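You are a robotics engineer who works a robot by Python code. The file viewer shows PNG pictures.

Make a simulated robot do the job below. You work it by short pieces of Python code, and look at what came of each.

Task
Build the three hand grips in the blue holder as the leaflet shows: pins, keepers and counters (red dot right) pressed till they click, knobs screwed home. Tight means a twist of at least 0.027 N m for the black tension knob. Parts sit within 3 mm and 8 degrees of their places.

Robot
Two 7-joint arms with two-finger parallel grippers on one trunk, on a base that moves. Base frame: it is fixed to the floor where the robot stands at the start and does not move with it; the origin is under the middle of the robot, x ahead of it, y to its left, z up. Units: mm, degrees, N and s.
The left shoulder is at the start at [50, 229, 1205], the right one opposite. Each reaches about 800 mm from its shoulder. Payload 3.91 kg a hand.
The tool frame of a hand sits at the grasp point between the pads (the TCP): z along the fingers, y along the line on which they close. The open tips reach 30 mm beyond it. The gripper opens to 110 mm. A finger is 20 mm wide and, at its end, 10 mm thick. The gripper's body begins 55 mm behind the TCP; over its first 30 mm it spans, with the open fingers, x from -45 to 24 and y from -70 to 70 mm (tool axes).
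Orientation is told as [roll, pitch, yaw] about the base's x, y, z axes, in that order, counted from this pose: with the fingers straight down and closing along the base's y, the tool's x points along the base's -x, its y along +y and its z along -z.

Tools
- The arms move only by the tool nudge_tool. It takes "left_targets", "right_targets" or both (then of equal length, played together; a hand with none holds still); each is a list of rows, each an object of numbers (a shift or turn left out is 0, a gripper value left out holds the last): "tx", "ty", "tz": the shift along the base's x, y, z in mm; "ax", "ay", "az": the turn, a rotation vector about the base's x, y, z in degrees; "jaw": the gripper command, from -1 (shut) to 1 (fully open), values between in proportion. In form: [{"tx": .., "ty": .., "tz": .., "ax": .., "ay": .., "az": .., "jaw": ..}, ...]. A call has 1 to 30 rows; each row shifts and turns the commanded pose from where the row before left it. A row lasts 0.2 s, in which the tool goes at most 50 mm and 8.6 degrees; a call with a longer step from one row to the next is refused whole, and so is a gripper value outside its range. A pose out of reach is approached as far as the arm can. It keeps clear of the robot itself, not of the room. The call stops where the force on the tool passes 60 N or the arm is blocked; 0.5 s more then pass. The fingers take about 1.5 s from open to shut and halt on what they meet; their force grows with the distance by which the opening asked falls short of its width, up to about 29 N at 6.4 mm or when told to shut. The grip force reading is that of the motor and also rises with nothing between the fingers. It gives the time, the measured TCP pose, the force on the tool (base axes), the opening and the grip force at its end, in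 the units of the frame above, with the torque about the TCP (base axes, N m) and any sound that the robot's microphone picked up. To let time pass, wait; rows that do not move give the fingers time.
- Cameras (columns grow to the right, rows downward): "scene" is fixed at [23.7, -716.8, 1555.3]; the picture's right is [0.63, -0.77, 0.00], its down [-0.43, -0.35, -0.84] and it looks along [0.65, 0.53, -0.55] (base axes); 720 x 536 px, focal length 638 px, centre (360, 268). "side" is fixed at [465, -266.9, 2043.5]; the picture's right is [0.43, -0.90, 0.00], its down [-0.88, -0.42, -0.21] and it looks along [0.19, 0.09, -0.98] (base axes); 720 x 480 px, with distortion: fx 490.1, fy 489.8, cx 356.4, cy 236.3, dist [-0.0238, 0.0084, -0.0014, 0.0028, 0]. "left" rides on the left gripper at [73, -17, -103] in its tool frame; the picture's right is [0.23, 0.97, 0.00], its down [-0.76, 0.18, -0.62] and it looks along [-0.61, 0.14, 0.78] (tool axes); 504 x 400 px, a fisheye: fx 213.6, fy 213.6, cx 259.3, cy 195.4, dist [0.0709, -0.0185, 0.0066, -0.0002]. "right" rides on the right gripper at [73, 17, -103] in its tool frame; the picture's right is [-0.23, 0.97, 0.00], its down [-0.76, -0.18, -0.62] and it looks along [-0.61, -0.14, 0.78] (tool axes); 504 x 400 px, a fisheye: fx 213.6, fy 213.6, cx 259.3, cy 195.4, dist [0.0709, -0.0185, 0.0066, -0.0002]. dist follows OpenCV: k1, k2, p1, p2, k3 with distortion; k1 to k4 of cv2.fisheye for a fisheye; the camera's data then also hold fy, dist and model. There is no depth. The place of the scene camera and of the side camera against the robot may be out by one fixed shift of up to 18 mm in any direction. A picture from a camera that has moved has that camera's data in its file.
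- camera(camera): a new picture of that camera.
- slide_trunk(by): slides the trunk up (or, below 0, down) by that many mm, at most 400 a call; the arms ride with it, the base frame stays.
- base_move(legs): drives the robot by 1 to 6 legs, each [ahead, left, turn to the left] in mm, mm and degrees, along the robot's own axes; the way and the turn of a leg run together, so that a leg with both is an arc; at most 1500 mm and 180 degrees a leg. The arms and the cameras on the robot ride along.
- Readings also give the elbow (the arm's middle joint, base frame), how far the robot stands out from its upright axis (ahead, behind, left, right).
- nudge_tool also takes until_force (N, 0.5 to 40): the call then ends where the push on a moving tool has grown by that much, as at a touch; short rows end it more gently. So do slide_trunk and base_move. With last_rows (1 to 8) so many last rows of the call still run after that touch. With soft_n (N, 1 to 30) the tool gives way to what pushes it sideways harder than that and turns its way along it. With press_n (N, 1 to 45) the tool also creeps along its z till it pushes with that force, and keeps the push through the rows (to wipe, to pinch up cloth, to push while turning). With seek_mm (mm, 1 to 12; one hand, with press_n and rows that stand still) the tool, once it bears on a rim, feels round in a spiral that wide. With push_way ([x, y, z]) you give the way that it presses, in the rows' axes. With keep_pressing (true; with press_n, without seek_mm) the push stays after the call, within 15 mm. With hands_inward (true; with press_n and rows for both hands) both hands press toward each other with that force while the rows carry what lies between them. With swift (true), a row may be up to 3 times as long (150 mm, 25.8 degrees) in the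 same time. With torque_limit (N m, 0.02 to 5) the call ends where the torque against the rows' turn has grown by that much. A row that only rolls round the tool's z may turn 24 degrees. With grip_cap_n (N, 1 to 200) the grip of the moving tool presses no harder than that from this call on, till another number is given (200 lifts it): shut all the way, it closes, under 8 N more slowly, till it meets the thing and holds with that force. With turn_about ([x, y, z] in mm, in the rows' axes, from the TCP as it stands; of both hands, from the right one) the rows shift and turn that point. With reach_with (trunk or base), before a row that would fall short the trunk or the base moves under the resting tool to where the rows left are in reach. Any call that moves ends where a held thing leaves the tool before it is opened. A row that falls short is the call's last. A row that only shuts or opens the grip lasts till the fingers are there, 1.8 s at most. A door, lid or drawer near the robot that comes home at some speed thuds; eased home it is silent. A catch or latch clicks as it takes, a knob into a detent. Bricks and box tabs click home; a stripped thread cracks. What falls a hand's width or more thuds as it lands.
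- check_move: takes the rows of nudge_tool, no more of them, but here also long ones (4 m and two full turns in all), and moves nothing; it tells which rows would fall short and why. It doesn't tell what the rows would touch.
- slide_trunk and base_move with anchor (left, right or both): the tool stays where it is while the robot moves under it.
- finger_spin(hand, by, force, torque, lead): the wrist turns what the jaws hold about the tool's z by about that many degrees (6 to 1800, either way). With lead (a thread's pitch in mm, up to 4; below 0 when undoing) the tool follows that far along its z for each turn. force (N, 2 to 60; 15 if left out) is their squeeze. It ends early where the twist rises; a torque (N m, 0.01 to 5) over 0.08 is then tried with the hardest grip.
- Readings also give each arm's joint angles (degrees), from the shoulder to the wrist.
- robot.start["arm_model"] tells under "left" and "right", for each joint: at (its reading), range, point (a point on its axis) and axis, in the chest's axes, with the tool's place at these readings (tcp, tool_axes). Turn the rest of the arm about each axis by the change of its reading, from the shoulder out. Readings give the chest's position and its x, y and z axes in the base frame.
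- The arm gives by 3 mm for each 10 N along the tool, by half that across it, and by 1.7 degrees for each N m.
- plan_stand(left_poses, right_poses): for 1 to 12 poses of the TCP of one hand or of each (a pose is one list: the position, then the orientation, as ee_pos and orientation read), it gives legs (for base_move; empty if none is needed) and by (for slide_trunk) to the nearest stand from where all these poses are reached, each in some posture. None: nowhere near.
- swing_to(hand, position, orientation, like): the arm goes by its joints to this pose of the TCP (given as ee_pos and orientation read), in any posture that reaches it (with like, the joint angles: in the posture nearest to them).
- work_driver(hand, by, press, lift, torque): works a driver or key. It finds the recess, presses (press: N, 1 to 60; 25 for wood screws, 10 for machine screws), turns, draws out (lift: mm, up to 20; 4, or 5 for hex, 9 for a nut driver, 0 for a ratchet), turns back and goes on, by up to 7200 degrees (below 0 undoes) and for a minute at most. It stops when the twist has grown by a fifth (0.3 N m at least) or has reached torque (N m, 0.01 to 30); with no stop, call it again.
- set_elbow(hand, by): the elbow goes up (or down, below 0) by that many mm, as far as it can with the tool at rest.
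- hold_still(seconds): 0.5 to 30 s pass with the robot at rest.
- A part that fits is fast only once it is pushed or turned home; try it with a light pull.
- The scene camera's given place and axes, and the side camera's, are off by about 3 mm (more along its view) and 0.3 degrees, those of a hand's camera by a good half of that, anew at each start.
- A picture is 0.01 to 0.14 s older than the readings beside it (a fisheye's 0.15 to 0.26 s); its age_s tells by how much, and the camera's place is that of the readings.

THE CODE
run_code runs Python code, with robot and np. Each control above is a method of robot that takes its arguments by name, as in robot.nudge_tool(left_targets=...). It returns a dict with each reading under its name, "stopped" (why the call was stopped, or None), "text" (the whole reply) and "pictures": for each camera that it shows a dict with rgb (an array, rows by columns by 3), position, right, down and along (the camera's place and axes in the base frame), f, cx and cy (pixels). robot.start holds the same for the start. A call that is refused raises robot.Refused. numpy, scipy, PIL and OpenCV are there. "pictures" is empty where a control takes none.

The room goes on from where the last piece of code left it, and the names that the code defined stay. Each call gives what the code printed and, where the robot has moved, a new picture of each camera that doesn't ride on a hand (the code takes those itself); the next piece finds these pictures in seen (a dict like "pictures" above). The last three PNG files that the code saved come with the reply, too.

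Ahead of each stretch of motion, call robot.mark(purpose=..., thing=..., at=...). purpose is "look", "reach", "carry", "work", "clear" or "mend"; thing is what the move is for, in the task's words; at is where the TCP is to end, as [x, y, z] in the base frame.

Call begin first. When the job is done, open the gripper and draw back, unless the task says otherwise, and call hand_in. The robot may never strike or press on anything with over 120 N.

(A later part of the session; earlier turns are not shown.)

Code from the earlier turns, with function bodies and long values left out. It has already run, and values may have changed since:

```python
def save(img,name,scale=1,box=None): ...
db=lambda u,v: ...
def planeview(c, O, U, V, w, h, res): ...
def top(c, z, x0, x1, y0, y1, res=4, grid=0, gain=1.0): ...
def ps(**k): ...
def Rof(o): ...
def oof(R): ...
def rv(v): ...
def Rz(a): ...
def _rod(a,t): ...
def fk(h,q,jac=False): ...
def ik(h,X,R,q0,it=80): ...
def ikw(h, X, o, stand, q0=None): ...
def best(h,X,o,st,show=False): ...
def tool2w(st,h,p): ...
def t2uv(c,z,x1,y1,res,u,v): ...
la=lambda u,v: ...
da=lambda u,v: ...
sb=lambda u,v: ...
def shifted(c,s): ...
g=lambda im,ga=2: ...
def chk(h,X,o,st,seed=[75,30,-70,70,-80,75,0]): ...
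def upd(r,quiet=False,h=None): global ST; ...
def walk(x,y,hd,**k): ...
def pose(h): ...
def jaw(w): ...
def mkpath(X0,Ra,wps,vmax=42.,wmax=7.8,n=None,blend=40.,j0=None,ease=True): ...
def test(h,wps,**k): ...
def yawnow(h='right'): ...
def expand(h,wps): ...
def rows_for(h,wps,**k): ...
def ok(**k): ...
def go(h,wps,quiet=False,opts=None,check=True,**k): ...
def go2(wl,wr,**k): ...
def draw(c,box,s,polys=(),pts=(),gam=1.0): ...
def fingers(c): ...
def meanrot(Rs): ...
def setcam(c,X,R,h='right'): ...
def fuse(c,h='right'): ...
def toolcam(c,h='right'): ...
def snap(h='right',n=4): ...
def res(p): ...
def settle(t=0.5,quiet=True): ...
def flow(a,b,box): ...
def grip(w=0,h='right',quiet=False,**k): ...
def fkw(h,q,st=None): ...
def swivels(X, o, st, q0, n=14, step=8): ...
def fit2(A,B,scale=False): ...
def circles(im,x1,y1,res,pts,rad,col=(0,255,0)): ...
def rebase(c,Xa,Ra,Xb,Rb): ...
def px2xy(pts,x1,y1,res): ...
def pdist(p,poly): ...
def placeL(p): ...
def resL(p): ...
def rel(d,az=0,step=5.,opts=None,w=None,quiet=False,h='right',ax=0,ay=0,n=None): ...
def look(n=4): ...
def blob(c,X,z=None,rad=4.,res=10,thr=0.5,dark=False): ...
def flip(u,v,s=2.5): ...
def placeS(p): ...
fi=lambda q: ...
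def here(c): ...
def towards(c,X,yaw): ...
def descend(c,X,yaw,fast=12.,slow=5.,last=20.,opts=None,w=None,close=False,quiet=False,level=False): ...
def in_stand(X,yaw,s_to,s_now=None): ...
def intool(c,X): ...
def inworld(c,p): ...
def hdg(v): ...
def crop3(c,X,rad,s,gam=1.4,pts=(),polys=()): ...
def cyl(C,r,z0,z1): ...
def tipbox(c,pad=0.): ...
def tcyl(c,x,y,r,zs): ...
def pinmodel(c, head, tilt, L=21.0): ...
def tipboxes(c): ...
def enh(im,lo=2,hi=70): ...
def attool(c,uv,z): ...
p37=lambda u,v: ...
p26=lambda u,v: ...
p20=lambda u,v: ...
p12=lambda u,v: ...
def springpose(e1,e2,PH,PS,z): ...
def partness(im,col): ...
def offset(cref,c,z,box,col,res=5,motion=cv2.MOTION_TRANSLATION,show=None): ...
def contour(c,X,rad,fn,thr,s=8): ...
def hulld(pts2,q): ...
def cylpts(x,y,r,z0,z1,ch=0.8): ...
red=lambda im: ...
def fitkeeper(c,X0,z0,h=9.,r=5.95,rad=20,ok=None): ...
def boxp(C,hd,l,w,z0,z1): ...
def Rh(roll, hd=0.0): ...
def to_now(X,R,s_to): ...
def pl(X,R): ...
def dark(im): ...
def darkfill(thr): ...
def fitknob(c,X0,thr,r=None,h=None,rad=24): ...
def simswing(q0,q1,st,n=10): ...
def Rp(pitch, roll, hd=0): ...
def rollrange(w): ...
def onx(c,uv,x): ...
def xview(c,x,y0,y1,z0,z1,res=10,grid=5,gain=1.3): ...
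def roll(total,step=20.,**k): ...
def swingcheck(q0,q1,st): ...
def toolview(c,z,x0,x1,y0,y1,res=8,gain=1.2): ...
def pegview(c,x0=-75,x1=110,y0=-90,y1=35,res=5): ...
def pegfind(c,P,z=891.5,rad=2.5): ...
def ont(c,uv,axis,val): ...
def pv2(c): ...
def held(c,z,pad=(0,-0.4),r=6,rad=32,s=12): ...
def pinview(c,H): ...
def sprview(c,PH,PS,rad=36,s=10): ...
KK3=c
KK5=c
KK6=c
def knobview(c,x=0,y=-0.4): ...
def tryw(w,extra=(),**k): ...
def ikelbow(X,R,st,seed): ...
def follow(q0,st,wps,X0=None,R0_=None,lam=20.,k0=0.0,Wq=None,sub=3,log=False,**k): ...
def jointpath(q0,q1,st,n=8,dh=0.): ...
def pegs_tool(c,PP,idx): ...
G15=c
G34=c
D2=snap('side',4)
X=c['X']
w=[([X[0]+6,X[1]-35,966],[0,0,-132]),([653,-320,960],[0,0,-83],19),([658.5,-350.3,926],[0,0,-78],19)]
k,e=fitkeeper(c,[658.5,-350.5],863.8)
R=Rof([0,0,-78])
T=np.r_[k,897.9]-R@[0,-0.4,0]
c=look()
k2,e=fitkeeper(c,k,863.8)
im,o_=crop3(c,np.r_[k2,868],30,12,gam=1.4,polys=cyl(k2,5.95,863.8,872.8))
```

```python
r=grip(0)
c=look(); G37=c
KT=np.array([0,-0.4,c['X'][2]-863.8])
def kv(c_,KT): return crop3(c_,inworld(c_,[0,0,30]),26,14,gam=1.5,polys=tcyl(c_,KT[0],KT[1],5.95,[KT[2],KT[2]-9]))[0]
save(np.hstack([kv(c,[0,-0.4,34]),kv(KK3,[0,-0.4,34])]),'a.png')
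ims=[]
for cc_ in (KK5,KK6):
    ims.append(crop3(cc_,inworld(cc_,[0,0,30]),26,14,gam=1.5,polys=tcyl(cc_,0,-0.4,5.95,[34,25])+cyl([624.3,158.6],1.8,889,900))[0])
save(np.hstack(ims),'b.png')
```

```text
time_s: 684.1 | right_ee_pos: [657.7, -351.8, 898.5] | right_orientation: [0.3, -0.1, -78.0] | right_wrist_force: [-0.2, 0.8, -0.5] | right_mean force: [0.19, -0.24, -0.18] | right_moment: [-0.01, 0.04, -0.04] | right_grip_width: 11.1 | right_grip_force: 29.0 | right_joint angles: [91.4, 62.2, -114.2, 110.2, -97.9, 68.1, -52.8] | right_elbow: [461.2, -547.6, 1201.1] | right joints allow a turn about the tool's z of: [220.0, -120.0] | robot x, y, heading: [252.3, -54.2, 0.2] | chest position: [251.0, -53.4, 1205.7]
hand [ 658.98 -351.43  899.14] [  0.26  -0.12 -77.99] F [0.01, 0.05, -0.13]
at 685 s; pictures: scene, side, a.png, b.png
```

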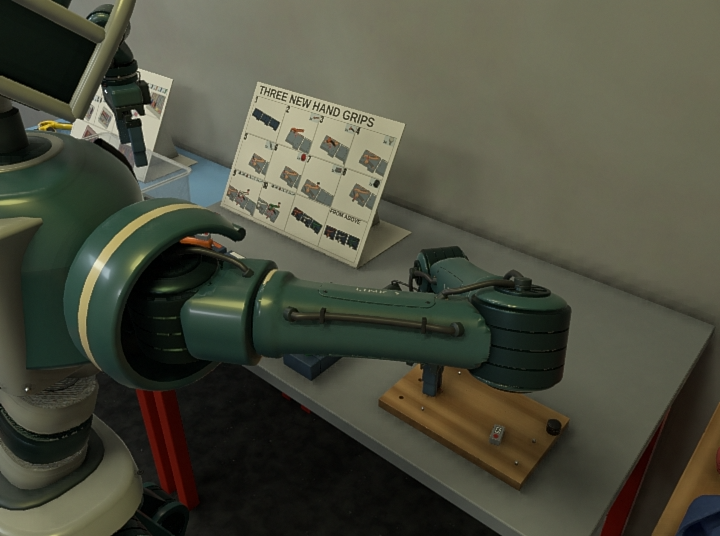

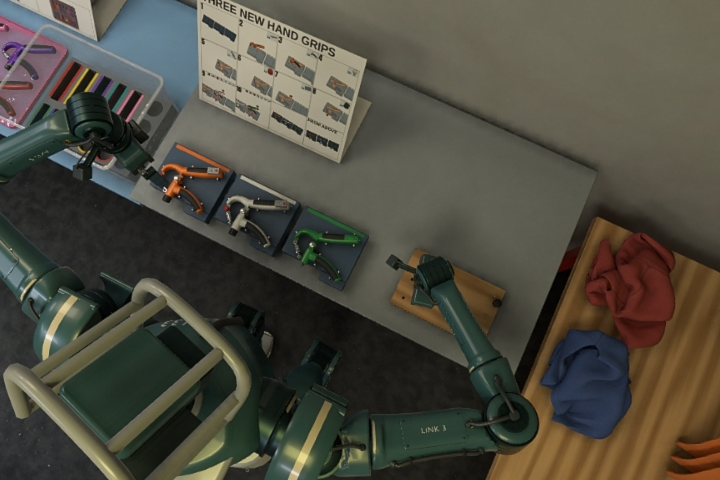

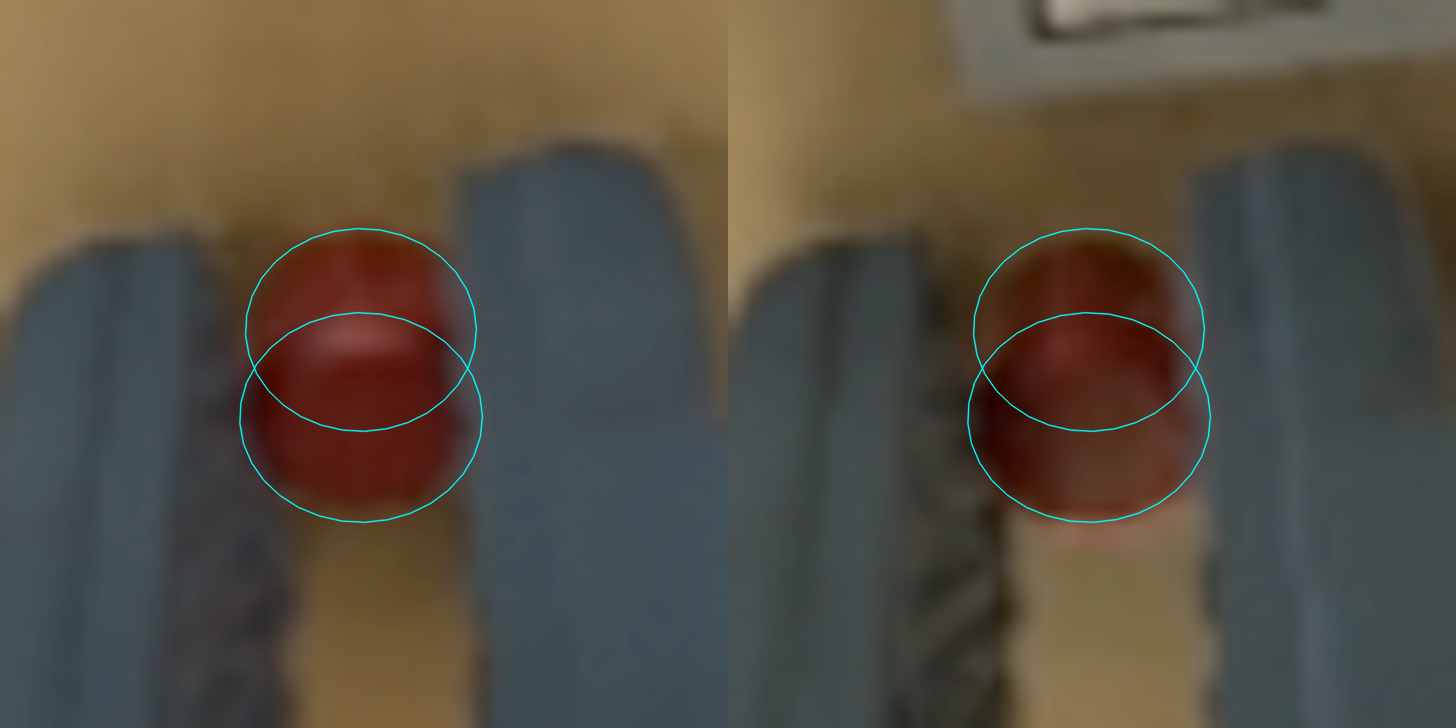

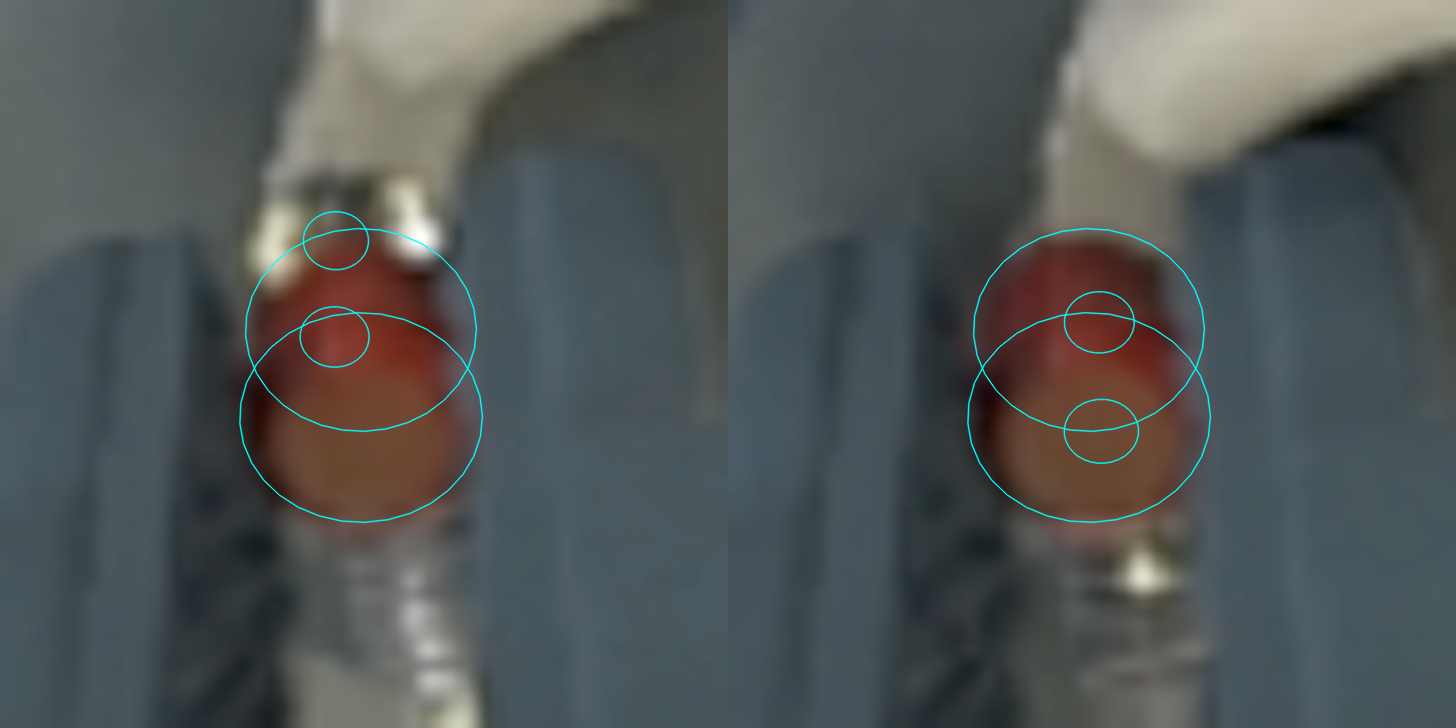

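```python
KT=np.array([0.0,-0.6,35.0]); PHg=np.array([621.7,-31.6])
R=Rof([0,0,-138]); T=np.r_[PHg,900]-R@KT; print(T)
robot.mark(purpose='carry',thing='keeper',at=[float(T[0]),float(T[1]),926.])
X=c['X']
w=[([X[0],X[1],930],[0,0,-78]),([X[0]-5,X[1]+40,966],[0,0,-85]),([T[0]+4,T[1]-35,968],[0,0,-135]),([T[0],T[1],949],[0,0,-138])]
r=go('right',w,vmax=36,blend=25)
c=look(); G38=c
o,cc=offset(G34,c,893,(630,675,-62,-15),'green'); print(o,cc)
def kv2(c_,P): return crop3(c_,inworld(c_,[0,0,38]),26,14,gam=1.5,polys=tcyl(c_,KT[0],KT[1],5.95,[KT[2],KT[2]-9])+cyl(P,1.8,889,900))[0]
im=top(c,900,600,650,-57,-7,res=14,grid=5,gain=1.5); im=circles(im,650,-7,14,[PHg],1.8)
save(np.hstack([kv2(c,PHg)[:700],im]),'a.png')
print(inworld(c,KT))
```

```text
[622.1  -32.05 935.  ]
time_s: 687.4 | right_ee_pos: [623.1, -30.5, 948.4] | right_orientation: [-0.1, 0.2, -138.0] | right_wrist_force: [0.6, -0.2, 0.4] | right_moment: [-0.02, 0.0, 0.0] | right_grip_width: 11.1 | right_grip_force: 29.3 | right_joint angles: [91.3, 11.1, -103.5, 102.2, -91.6, 76.6, 49.0] | right_elbow: [608.6, -323.6, 1206.8] | right joints allow a turn about the tool's z of: [120.0, -220.0] | robot x, y, heading: [252.3, -54.2, 0.2] | chest position: [252.0, -52.2, 1204.2]
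hand [623.18 -30.01 947.9 ] [  -0.16    0.19 -137.95] F [0.21, -0.21, -0.21]
[-0.58  0.64] 0.993
[622.8  -29.42 912.9 ]
at 688 s; pictures: scene, side, a.png
```

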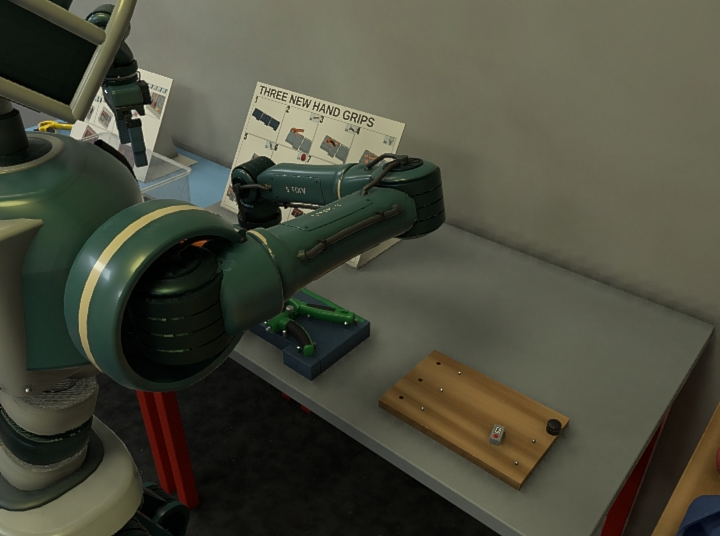

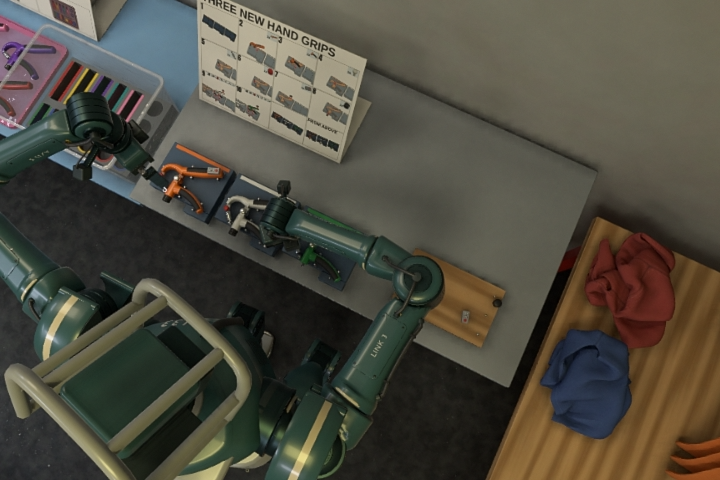

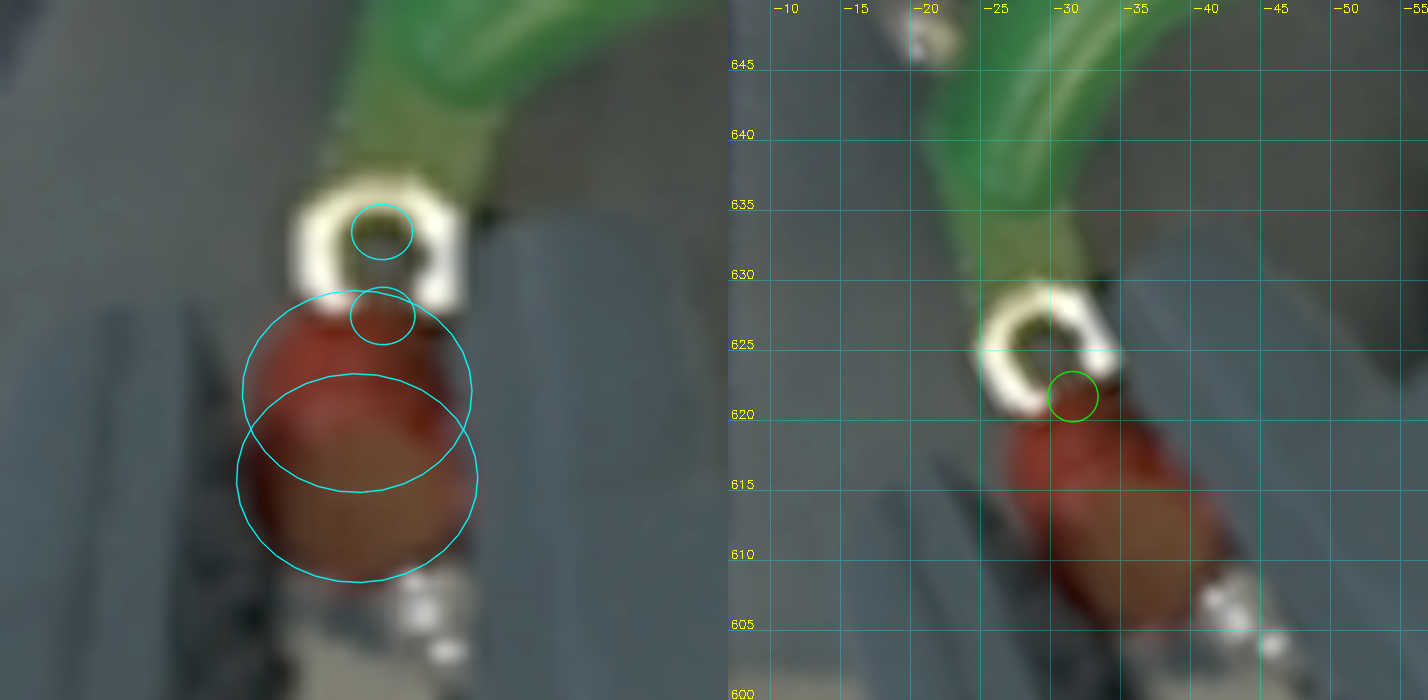

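```python
KT=np.array([-0.5,-0.6,35.0]); PHg=np.array([621.4,-31.4])
r=upd(robot.nudge_tool(right_targets=[dict(tx=-0.5,ty=-0.7,tz=-5.),dict(tz=-5.)],until_force=3),h='right')
c=look(); G39=c
o,cc=offset(G38,c,893,(632,675,-62,-15),'green'); print(o,cc)
save(np.hstack([kv2(c,PHg+o),kv2(KK5,[624.3,158.6])]),'a.png')
print(inworld(c,KT),inworld(c,KT)[:2]-PHg-o)
```

```text
time_s: 688.8 | right_ee_pos: [623.0, -32.0, 938.4] | right_orientation: [-0.1, 0.2, -137.9] | right_wrist_force: [-0.1, -0.3, -0.1] | right_moment: [0.04, -0.01, -0.01] | right_grip_width: 11.1 | right_grip_force: 29.1 | right_joint angles: [90.5, 11.4, -104.3, 102.3, -92.7, 75.8, 49.1] | right_elbow: [608.5, -323.6, 1202.0] | right joints allow a turn about the tool's z of: [120.0, -220.0] | robot x, y, heading: [252.3, -54.2, 0.2] | chest position: [252.0, -52.1, 1204.1]
hand [623.13 -31.87 938.09] [  -0.14    0.2  -137.87] F [-0.1, -0.15, -0.06]
[1.08 0.77] 0.998
[622.39 -31.61 903.09] [-0.09 -0.98]
at 689 s; pictures: scene, side, a.png
```

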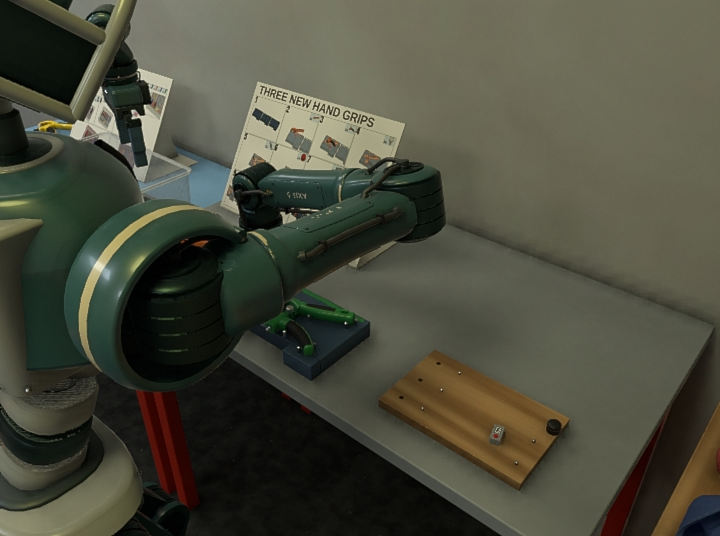

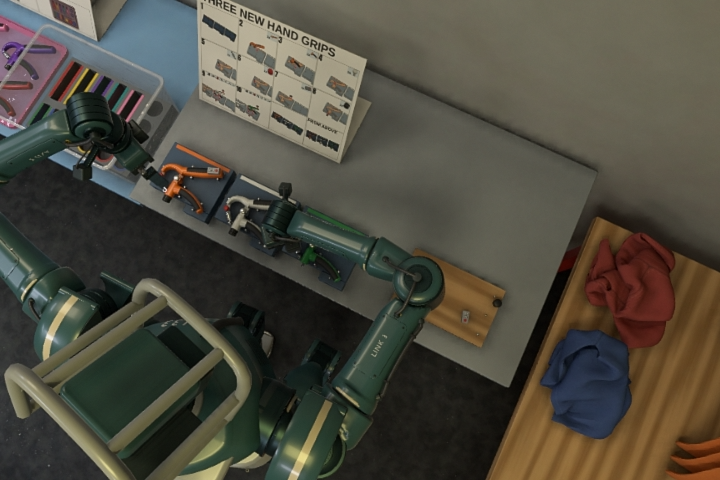

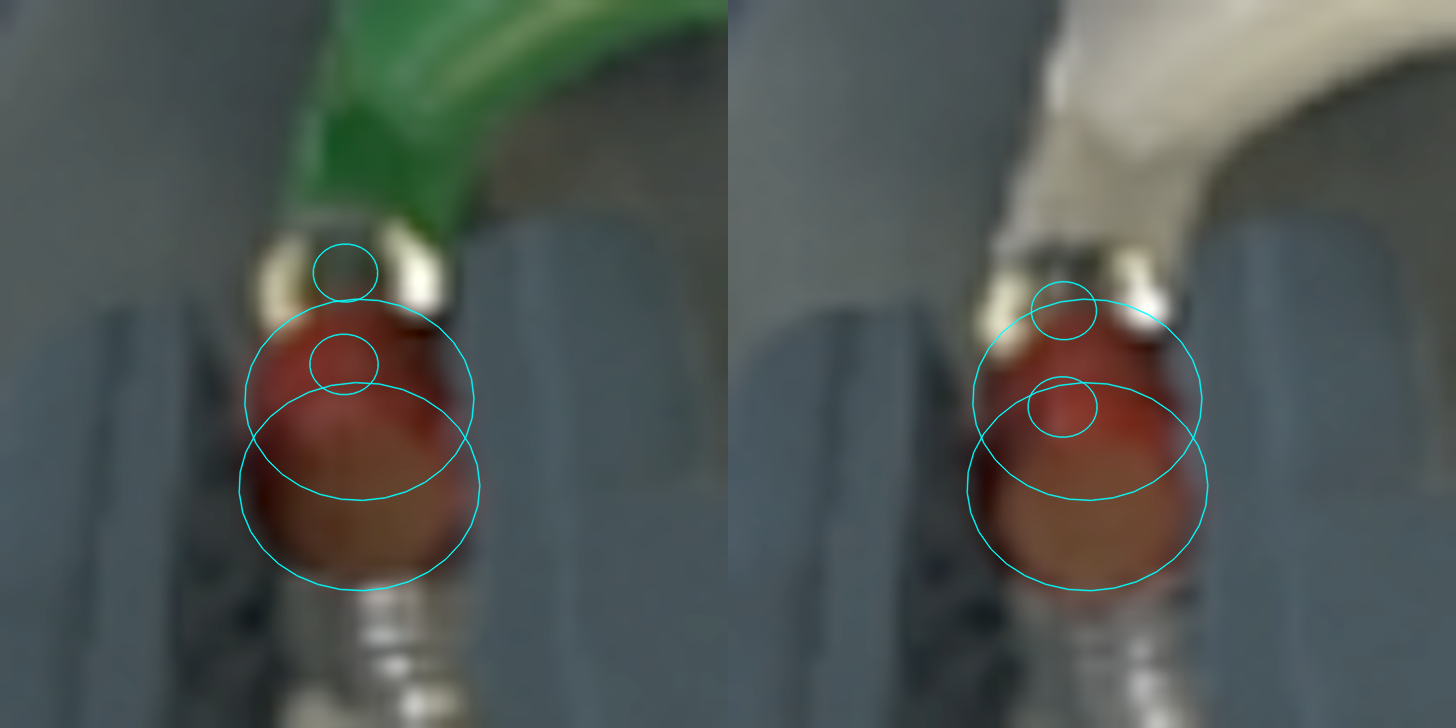

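```python
robot.mark(purpose='work',thing='keeper',at=[622.7,-31.3,925.])
r=upd(robot.nudge_tool(right_targets=[dict(tx=0.0,ty=0.7,tz=-1.5)]+[dict(tz=-1.5)]*8,until_force=3),h='right'); print(r['stopped'])
c=look(); G40=c
o,cc=offset(G38,c,893,(632,675,-62,-15),'green'); print(o,cc)
save(np.hstack([kv2(c,PHg+o),kv2(KK6,[624.3,158.6])]),'a.png')
print(inworld(c,KT),inworld(c,KT)[:2]-PHg-o)
Sc1=snap('scene',4)
save(np.hstack([Sc1['rgb'][270:370,255:385],seen['scene']['rgb'][270:370,255:385]]),'b.png',5)
```

```text
time_s: 691.8 | right_ee_pos: [621.5, -32.5, 926.7] | right_orientation: [-0.1, 0.2, -137.9] | right_wrist_force: [-0.7, -1.8, 0.1] | right_moment: [-0.05, 0.01, 0.01] | right_grip_width: 11.1 | right_grip_force: 28.5 | right_joint angles: [89.4, 11.0, -105.2, 101.9, -93.9, 75.0, 49.3] | right_elbow: [608.9, -321.6, 1195.8] | right joints allow a turn about the tool's z of: [120.0, -220.0] | robot x, y, heading: [252.3, -54.2, 0.2] | chest position: [252.0, -52.2, 1204.1] | stopped in row 9 (right hand): the force on the tool changed by as much as was asked; the commanded pose now lies on the row's line, as far along as the tool got
stopped in row 9 (right hand): the force on the tool changed by as much as was asked; the commanded pose now lies on the row's line, as far along as the tool got
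hand [621.98 -31.76 926.77] [  -0.06   -0.02 -138.03] F [-0.6, -1.64, 0.41]
[1.15 0.52] 0.996
[621.17 -31.62 891.77] [-1.38 -0.74]
at 692 s; pictures: scene, side, a.png, b.png
```

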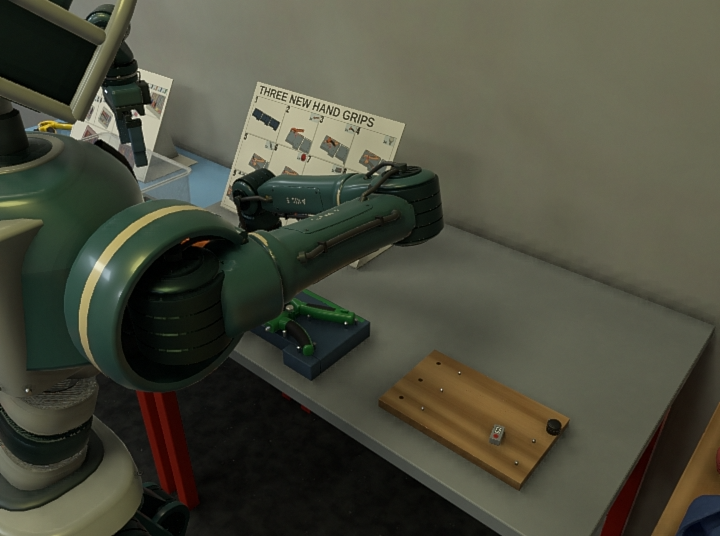

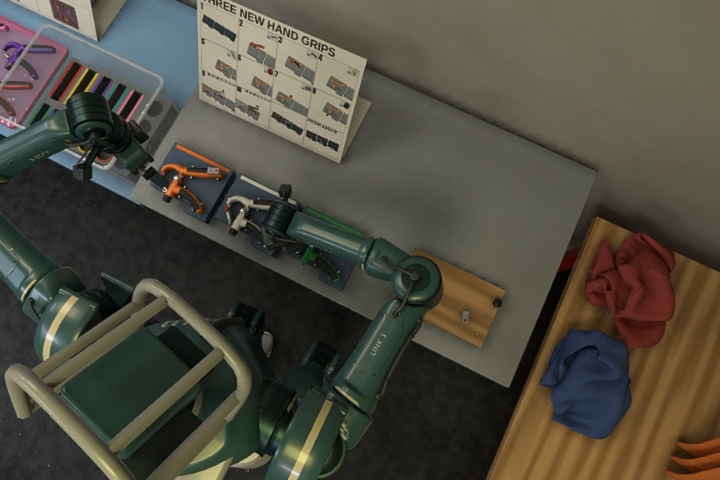

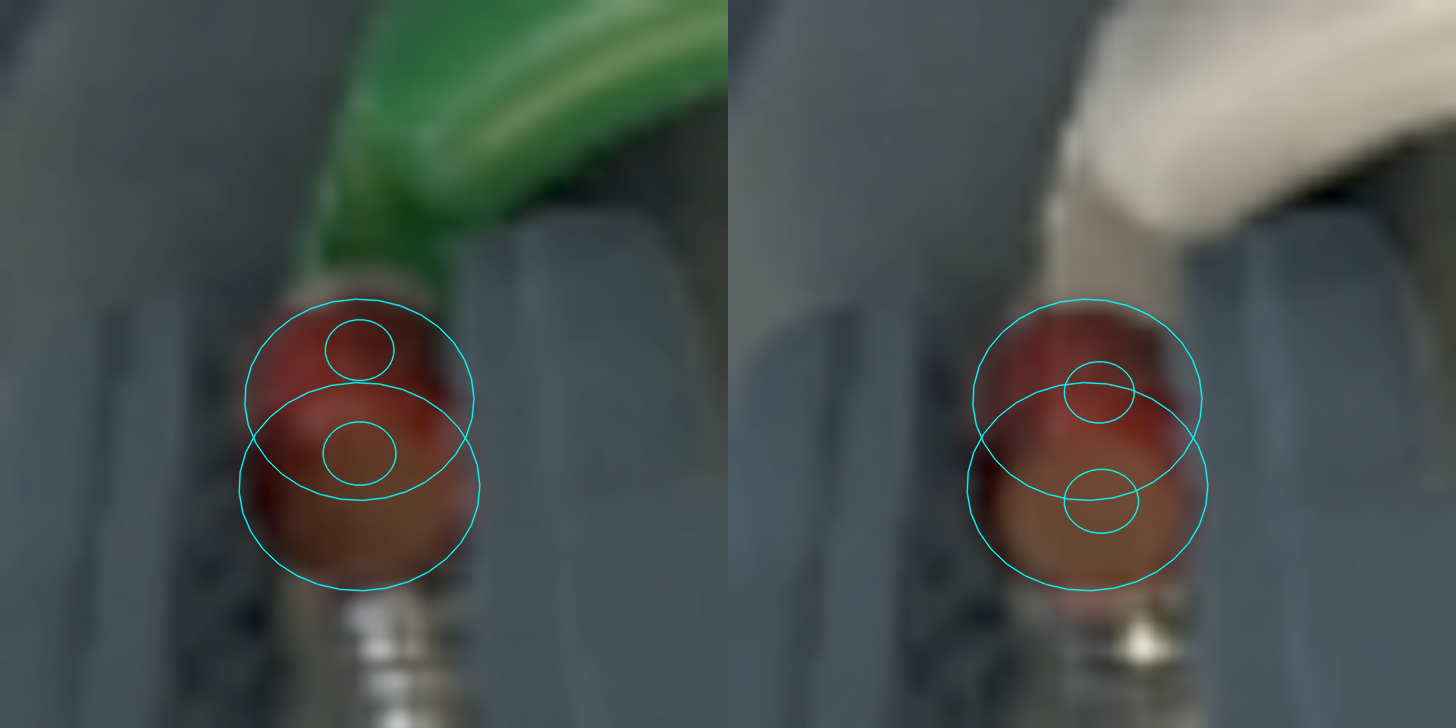

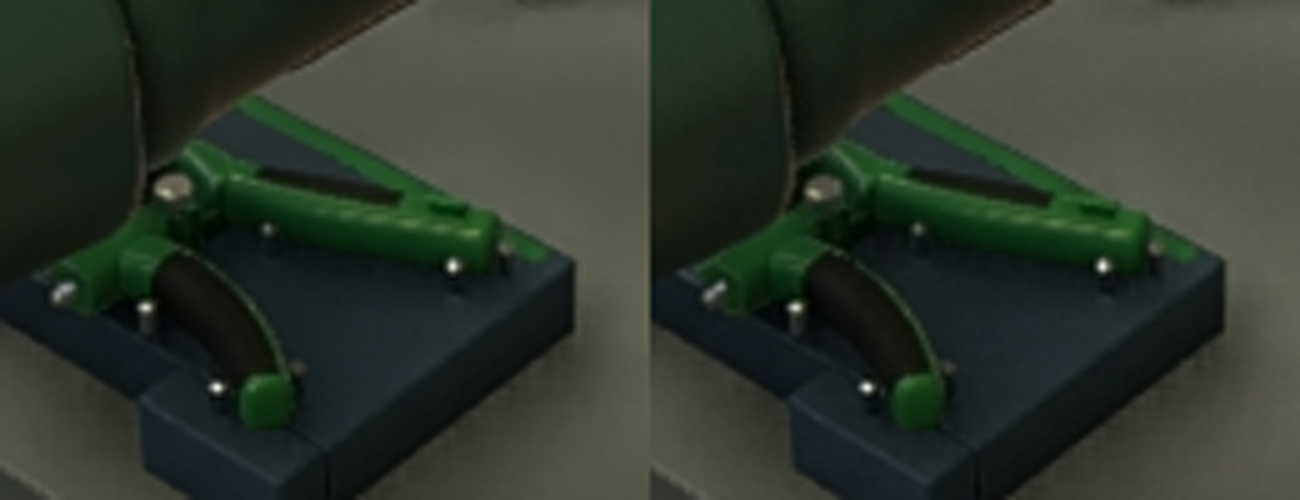

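```python
r=upd(robot.nudge_tool(right_targets=[dict(tx=-0.2,ty=-0.5,tz=-1.)]+[dict(tz=-1.)]*6,until_force=14),h='right'); print(r['stopped'])
c=look(); G41=c
save(np.hstack([kv2(c,PHg+o),kv2(KK6,[624.3,158.6])]),'a.png')
Sc2=snap('scene',4)
save(np.hstack([Sc1['rgb'][270:370,255:385],Sc2['rgb'][270:370,255:385]]),'b.png',5)
```

```text
time_s: 694.0 | right_ee_pos: [622.3, -31.2, 924.7] | right_orientation: [0.0, 0.1, -138.0] | right_wrist_force: [-2.6, -2.1, 7.9] | right_moment: [-0.13, -0.05, -0.09] | right_grip_width: 11.0 | right_grip_force: 29.5 | right_joint angles: [89.0, 10.8, -105.5, 101.6, -94.3, 74.8, 49.4] | right_elbow: [607.2, -320.8, 1193.8] | right joints allow a turn about the tool's z of: [120.0, -220.0] | robot x, y, heading: [252.3, -54.2, 0.2] | chest position: [250.5, -52.6, 1204.4] | heard: snap
None
hand [621.69 -31.51 924.78] [   0.03    0.1  -138.1 ] F [-2.49, -2.77, 8.97]
at 695 s; pictures: scene, side, a.png, b.png
```

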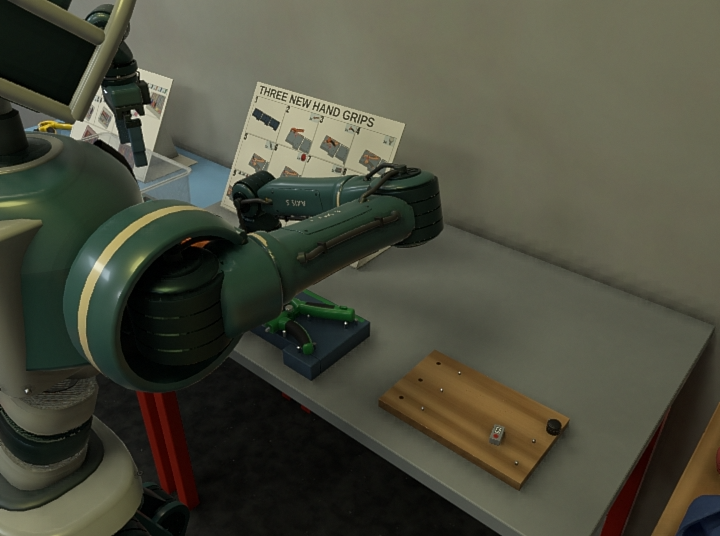

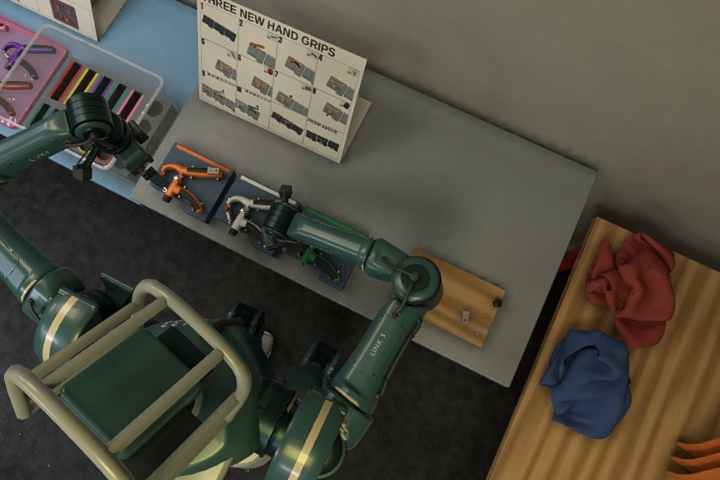

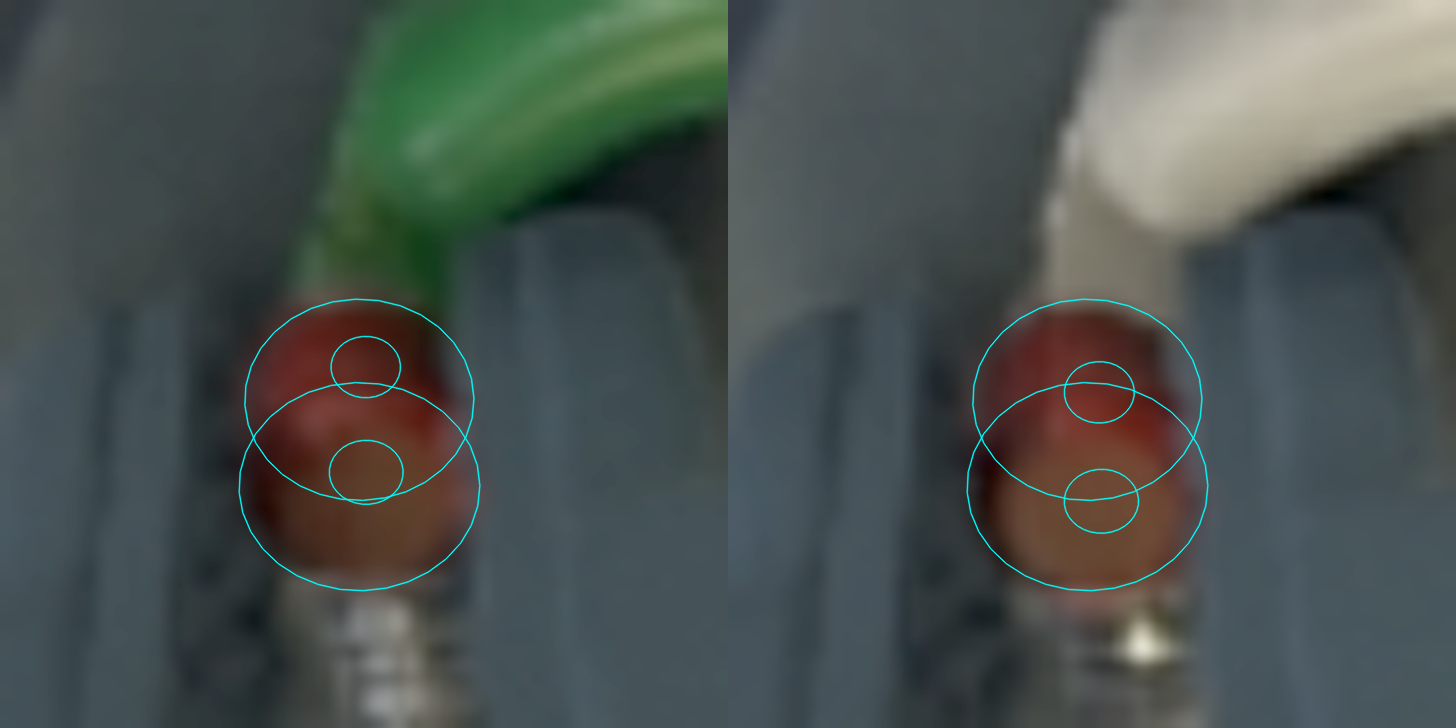

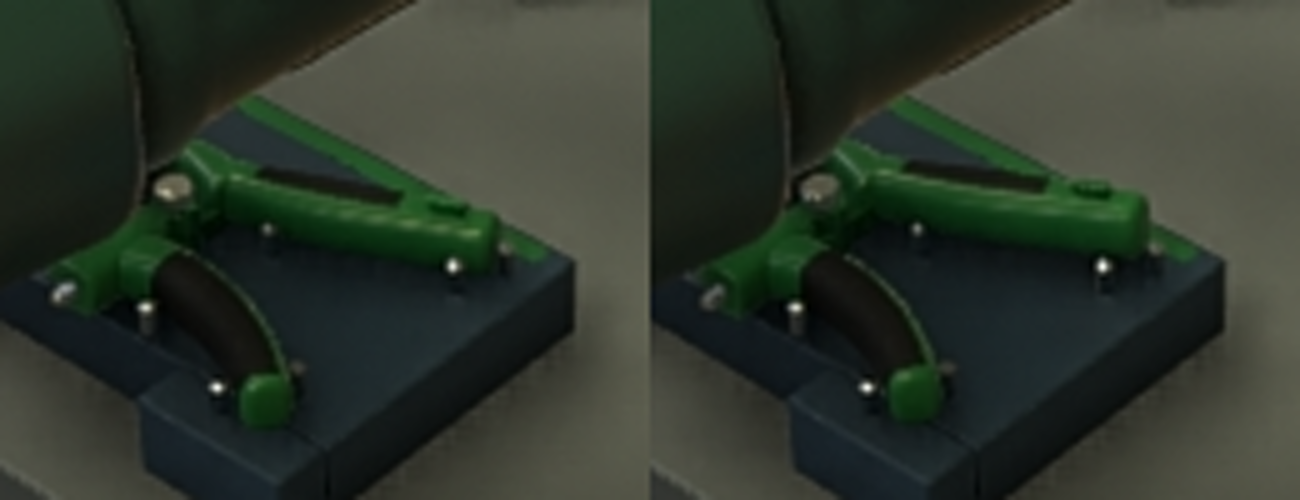

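```python
r=upd(robot.nudge_tool(right_targets=[dict(tz=1.2)]*6),h='right'); print(r['stopped'])
c=look(); G42=c
Sc3=snap('scene',4)
save(np.hstack([Sc1['rgb'][270:370,255:385],Sc3['rgb'][270:370,255:385]]),'b.png',5)
```

```text
time_s: 696.0 | right_ee_pos: [621.6, -32.1, 928.5] | right_orientation: [-0.2, 0.0, -138.0] | right_wrist_force: [-1.3, -2.4, -2.0] | right_moment: [-0.06, 0.09, -0.12] | right_grip_width: 11.1 | right_grip_force: 29.5 | right_joint angles: [89.3, 11.0, -105.1, 101.7, -93.7, 75.2, 49.3] | right_elbow: [609.2, -318.5, 1196.2] | right joints allow a turn about the tool's z of: [120.0, -220.0] | robot x, y, heading: [252.3, -54.2, 0.2] | chest position: [251.3, -52.1, 1203.9]
None
hand [620.85 -31.84 928.18] [  -0.21   -0.07 -138.04] F [-1.44, -2.18, -1.47]
at 697 s; pictures: scene, side, b.png
```

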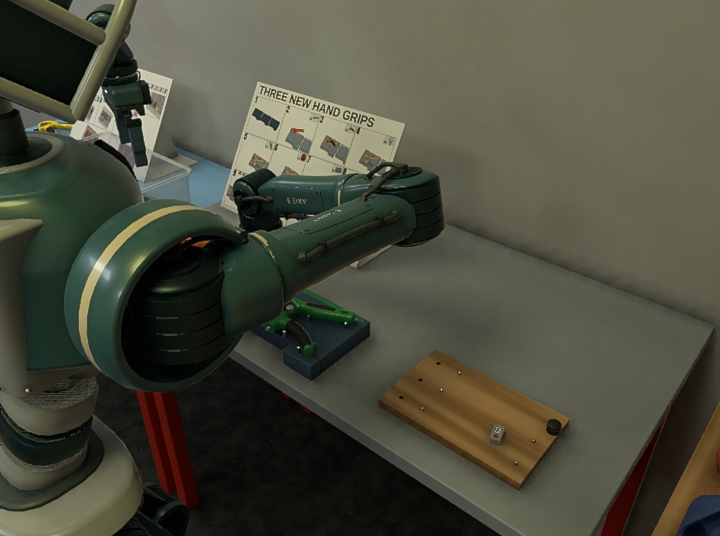

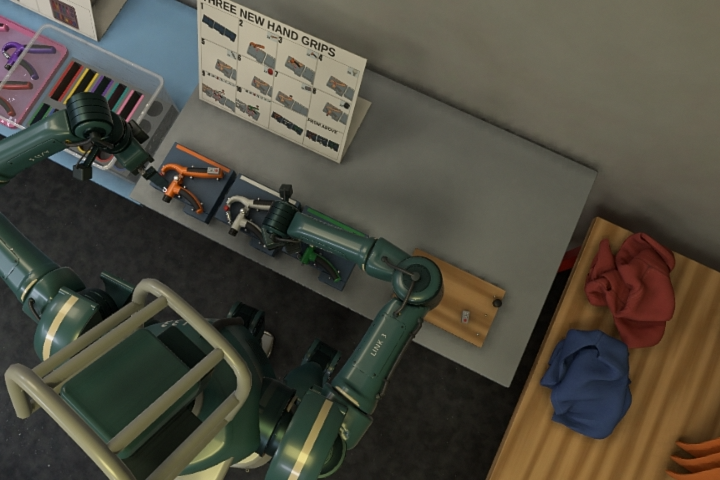

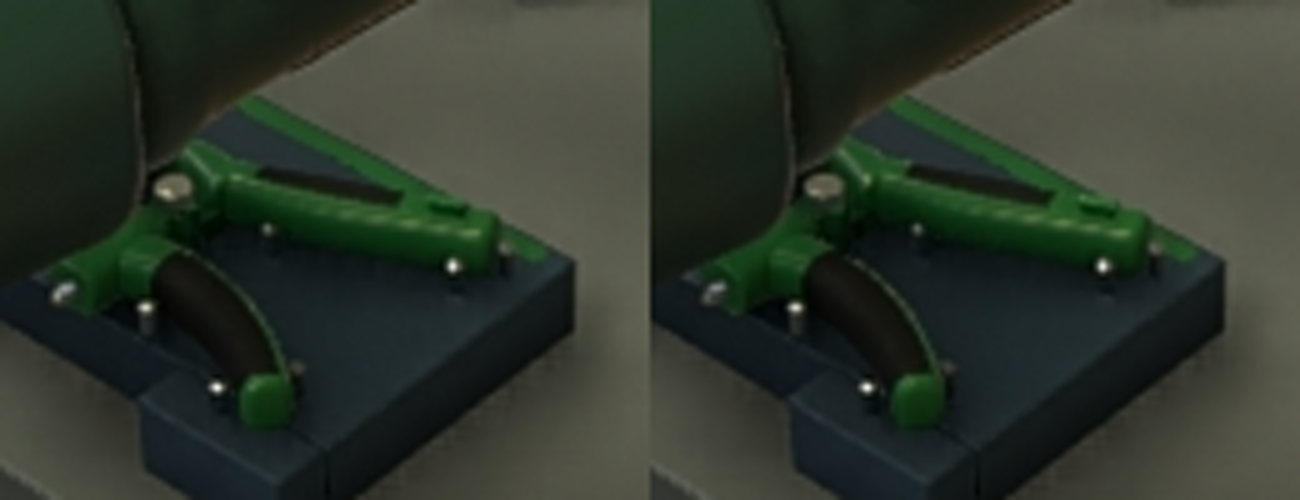

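```python
robot.mark(purpose='clear',thing='keeper',at=[621.,-32.,965.])
r=upd(robot.nudge_tool(right_targets=[dict(tx=-0.4,ty=-0.6,tz=-0.6),dict(jaw=jaw(17))]),h='right')
c=snap(); X=c['X']
robot.mark(purpose='reach',thing='counter',at=[637.,-476.,899.])
w=[([X[0],X[1],968],[0,0,-138]),([636,-440,966],[0,0,-163],24),([637,-476.5,930],[0,0,-166],24)]
r=go('right',w,vmax=38,blend=25)
c=look(); G43=c
save(toolview(c,c['X'][2]-874.3,-35,35,-30,30,10),'a.png')
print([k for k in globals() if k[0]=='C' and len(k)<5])
D3=snap('side',4)
save(top(D3,895,560,720,-180,0,res=6,grid=10,gain=1.3),'b.png')
```

```text
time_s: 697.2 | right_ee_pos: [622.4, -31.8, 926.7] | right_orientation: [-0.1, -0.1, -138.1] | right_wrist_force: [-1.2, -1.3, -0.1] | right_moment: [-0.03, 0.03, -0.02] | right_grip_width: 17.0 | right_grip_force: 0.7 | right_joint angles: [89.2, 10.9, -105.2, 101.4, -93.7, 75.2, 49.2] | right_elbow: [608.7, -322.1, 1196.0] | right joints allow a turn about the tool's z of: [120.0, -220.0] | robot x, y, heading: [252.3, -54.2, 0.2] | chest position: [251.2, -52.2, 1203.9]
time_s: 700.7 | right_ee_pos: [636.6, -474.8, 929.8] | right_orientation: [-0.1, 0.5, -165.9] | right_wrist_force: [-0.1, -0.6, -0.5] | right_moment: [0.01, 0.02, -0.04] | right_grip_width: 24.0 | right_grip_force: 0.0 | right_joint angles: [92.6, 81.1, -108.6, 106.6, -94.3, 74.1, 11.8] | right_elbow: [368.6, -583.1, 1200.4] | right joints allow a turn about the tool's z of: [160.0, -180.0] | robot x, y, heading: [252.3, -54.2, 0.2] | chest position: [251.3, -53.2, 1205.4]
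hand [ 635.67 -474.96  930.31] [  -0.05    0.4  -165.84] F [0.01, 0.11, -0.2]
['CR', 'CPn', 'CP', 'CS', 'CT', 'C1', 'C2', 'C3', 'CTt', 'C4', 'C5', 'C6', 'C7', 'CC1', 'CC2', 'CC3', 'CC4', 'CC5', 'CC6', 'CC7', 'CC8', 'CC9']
at 701 s; pictures: scene, side, a.png, b.png
```

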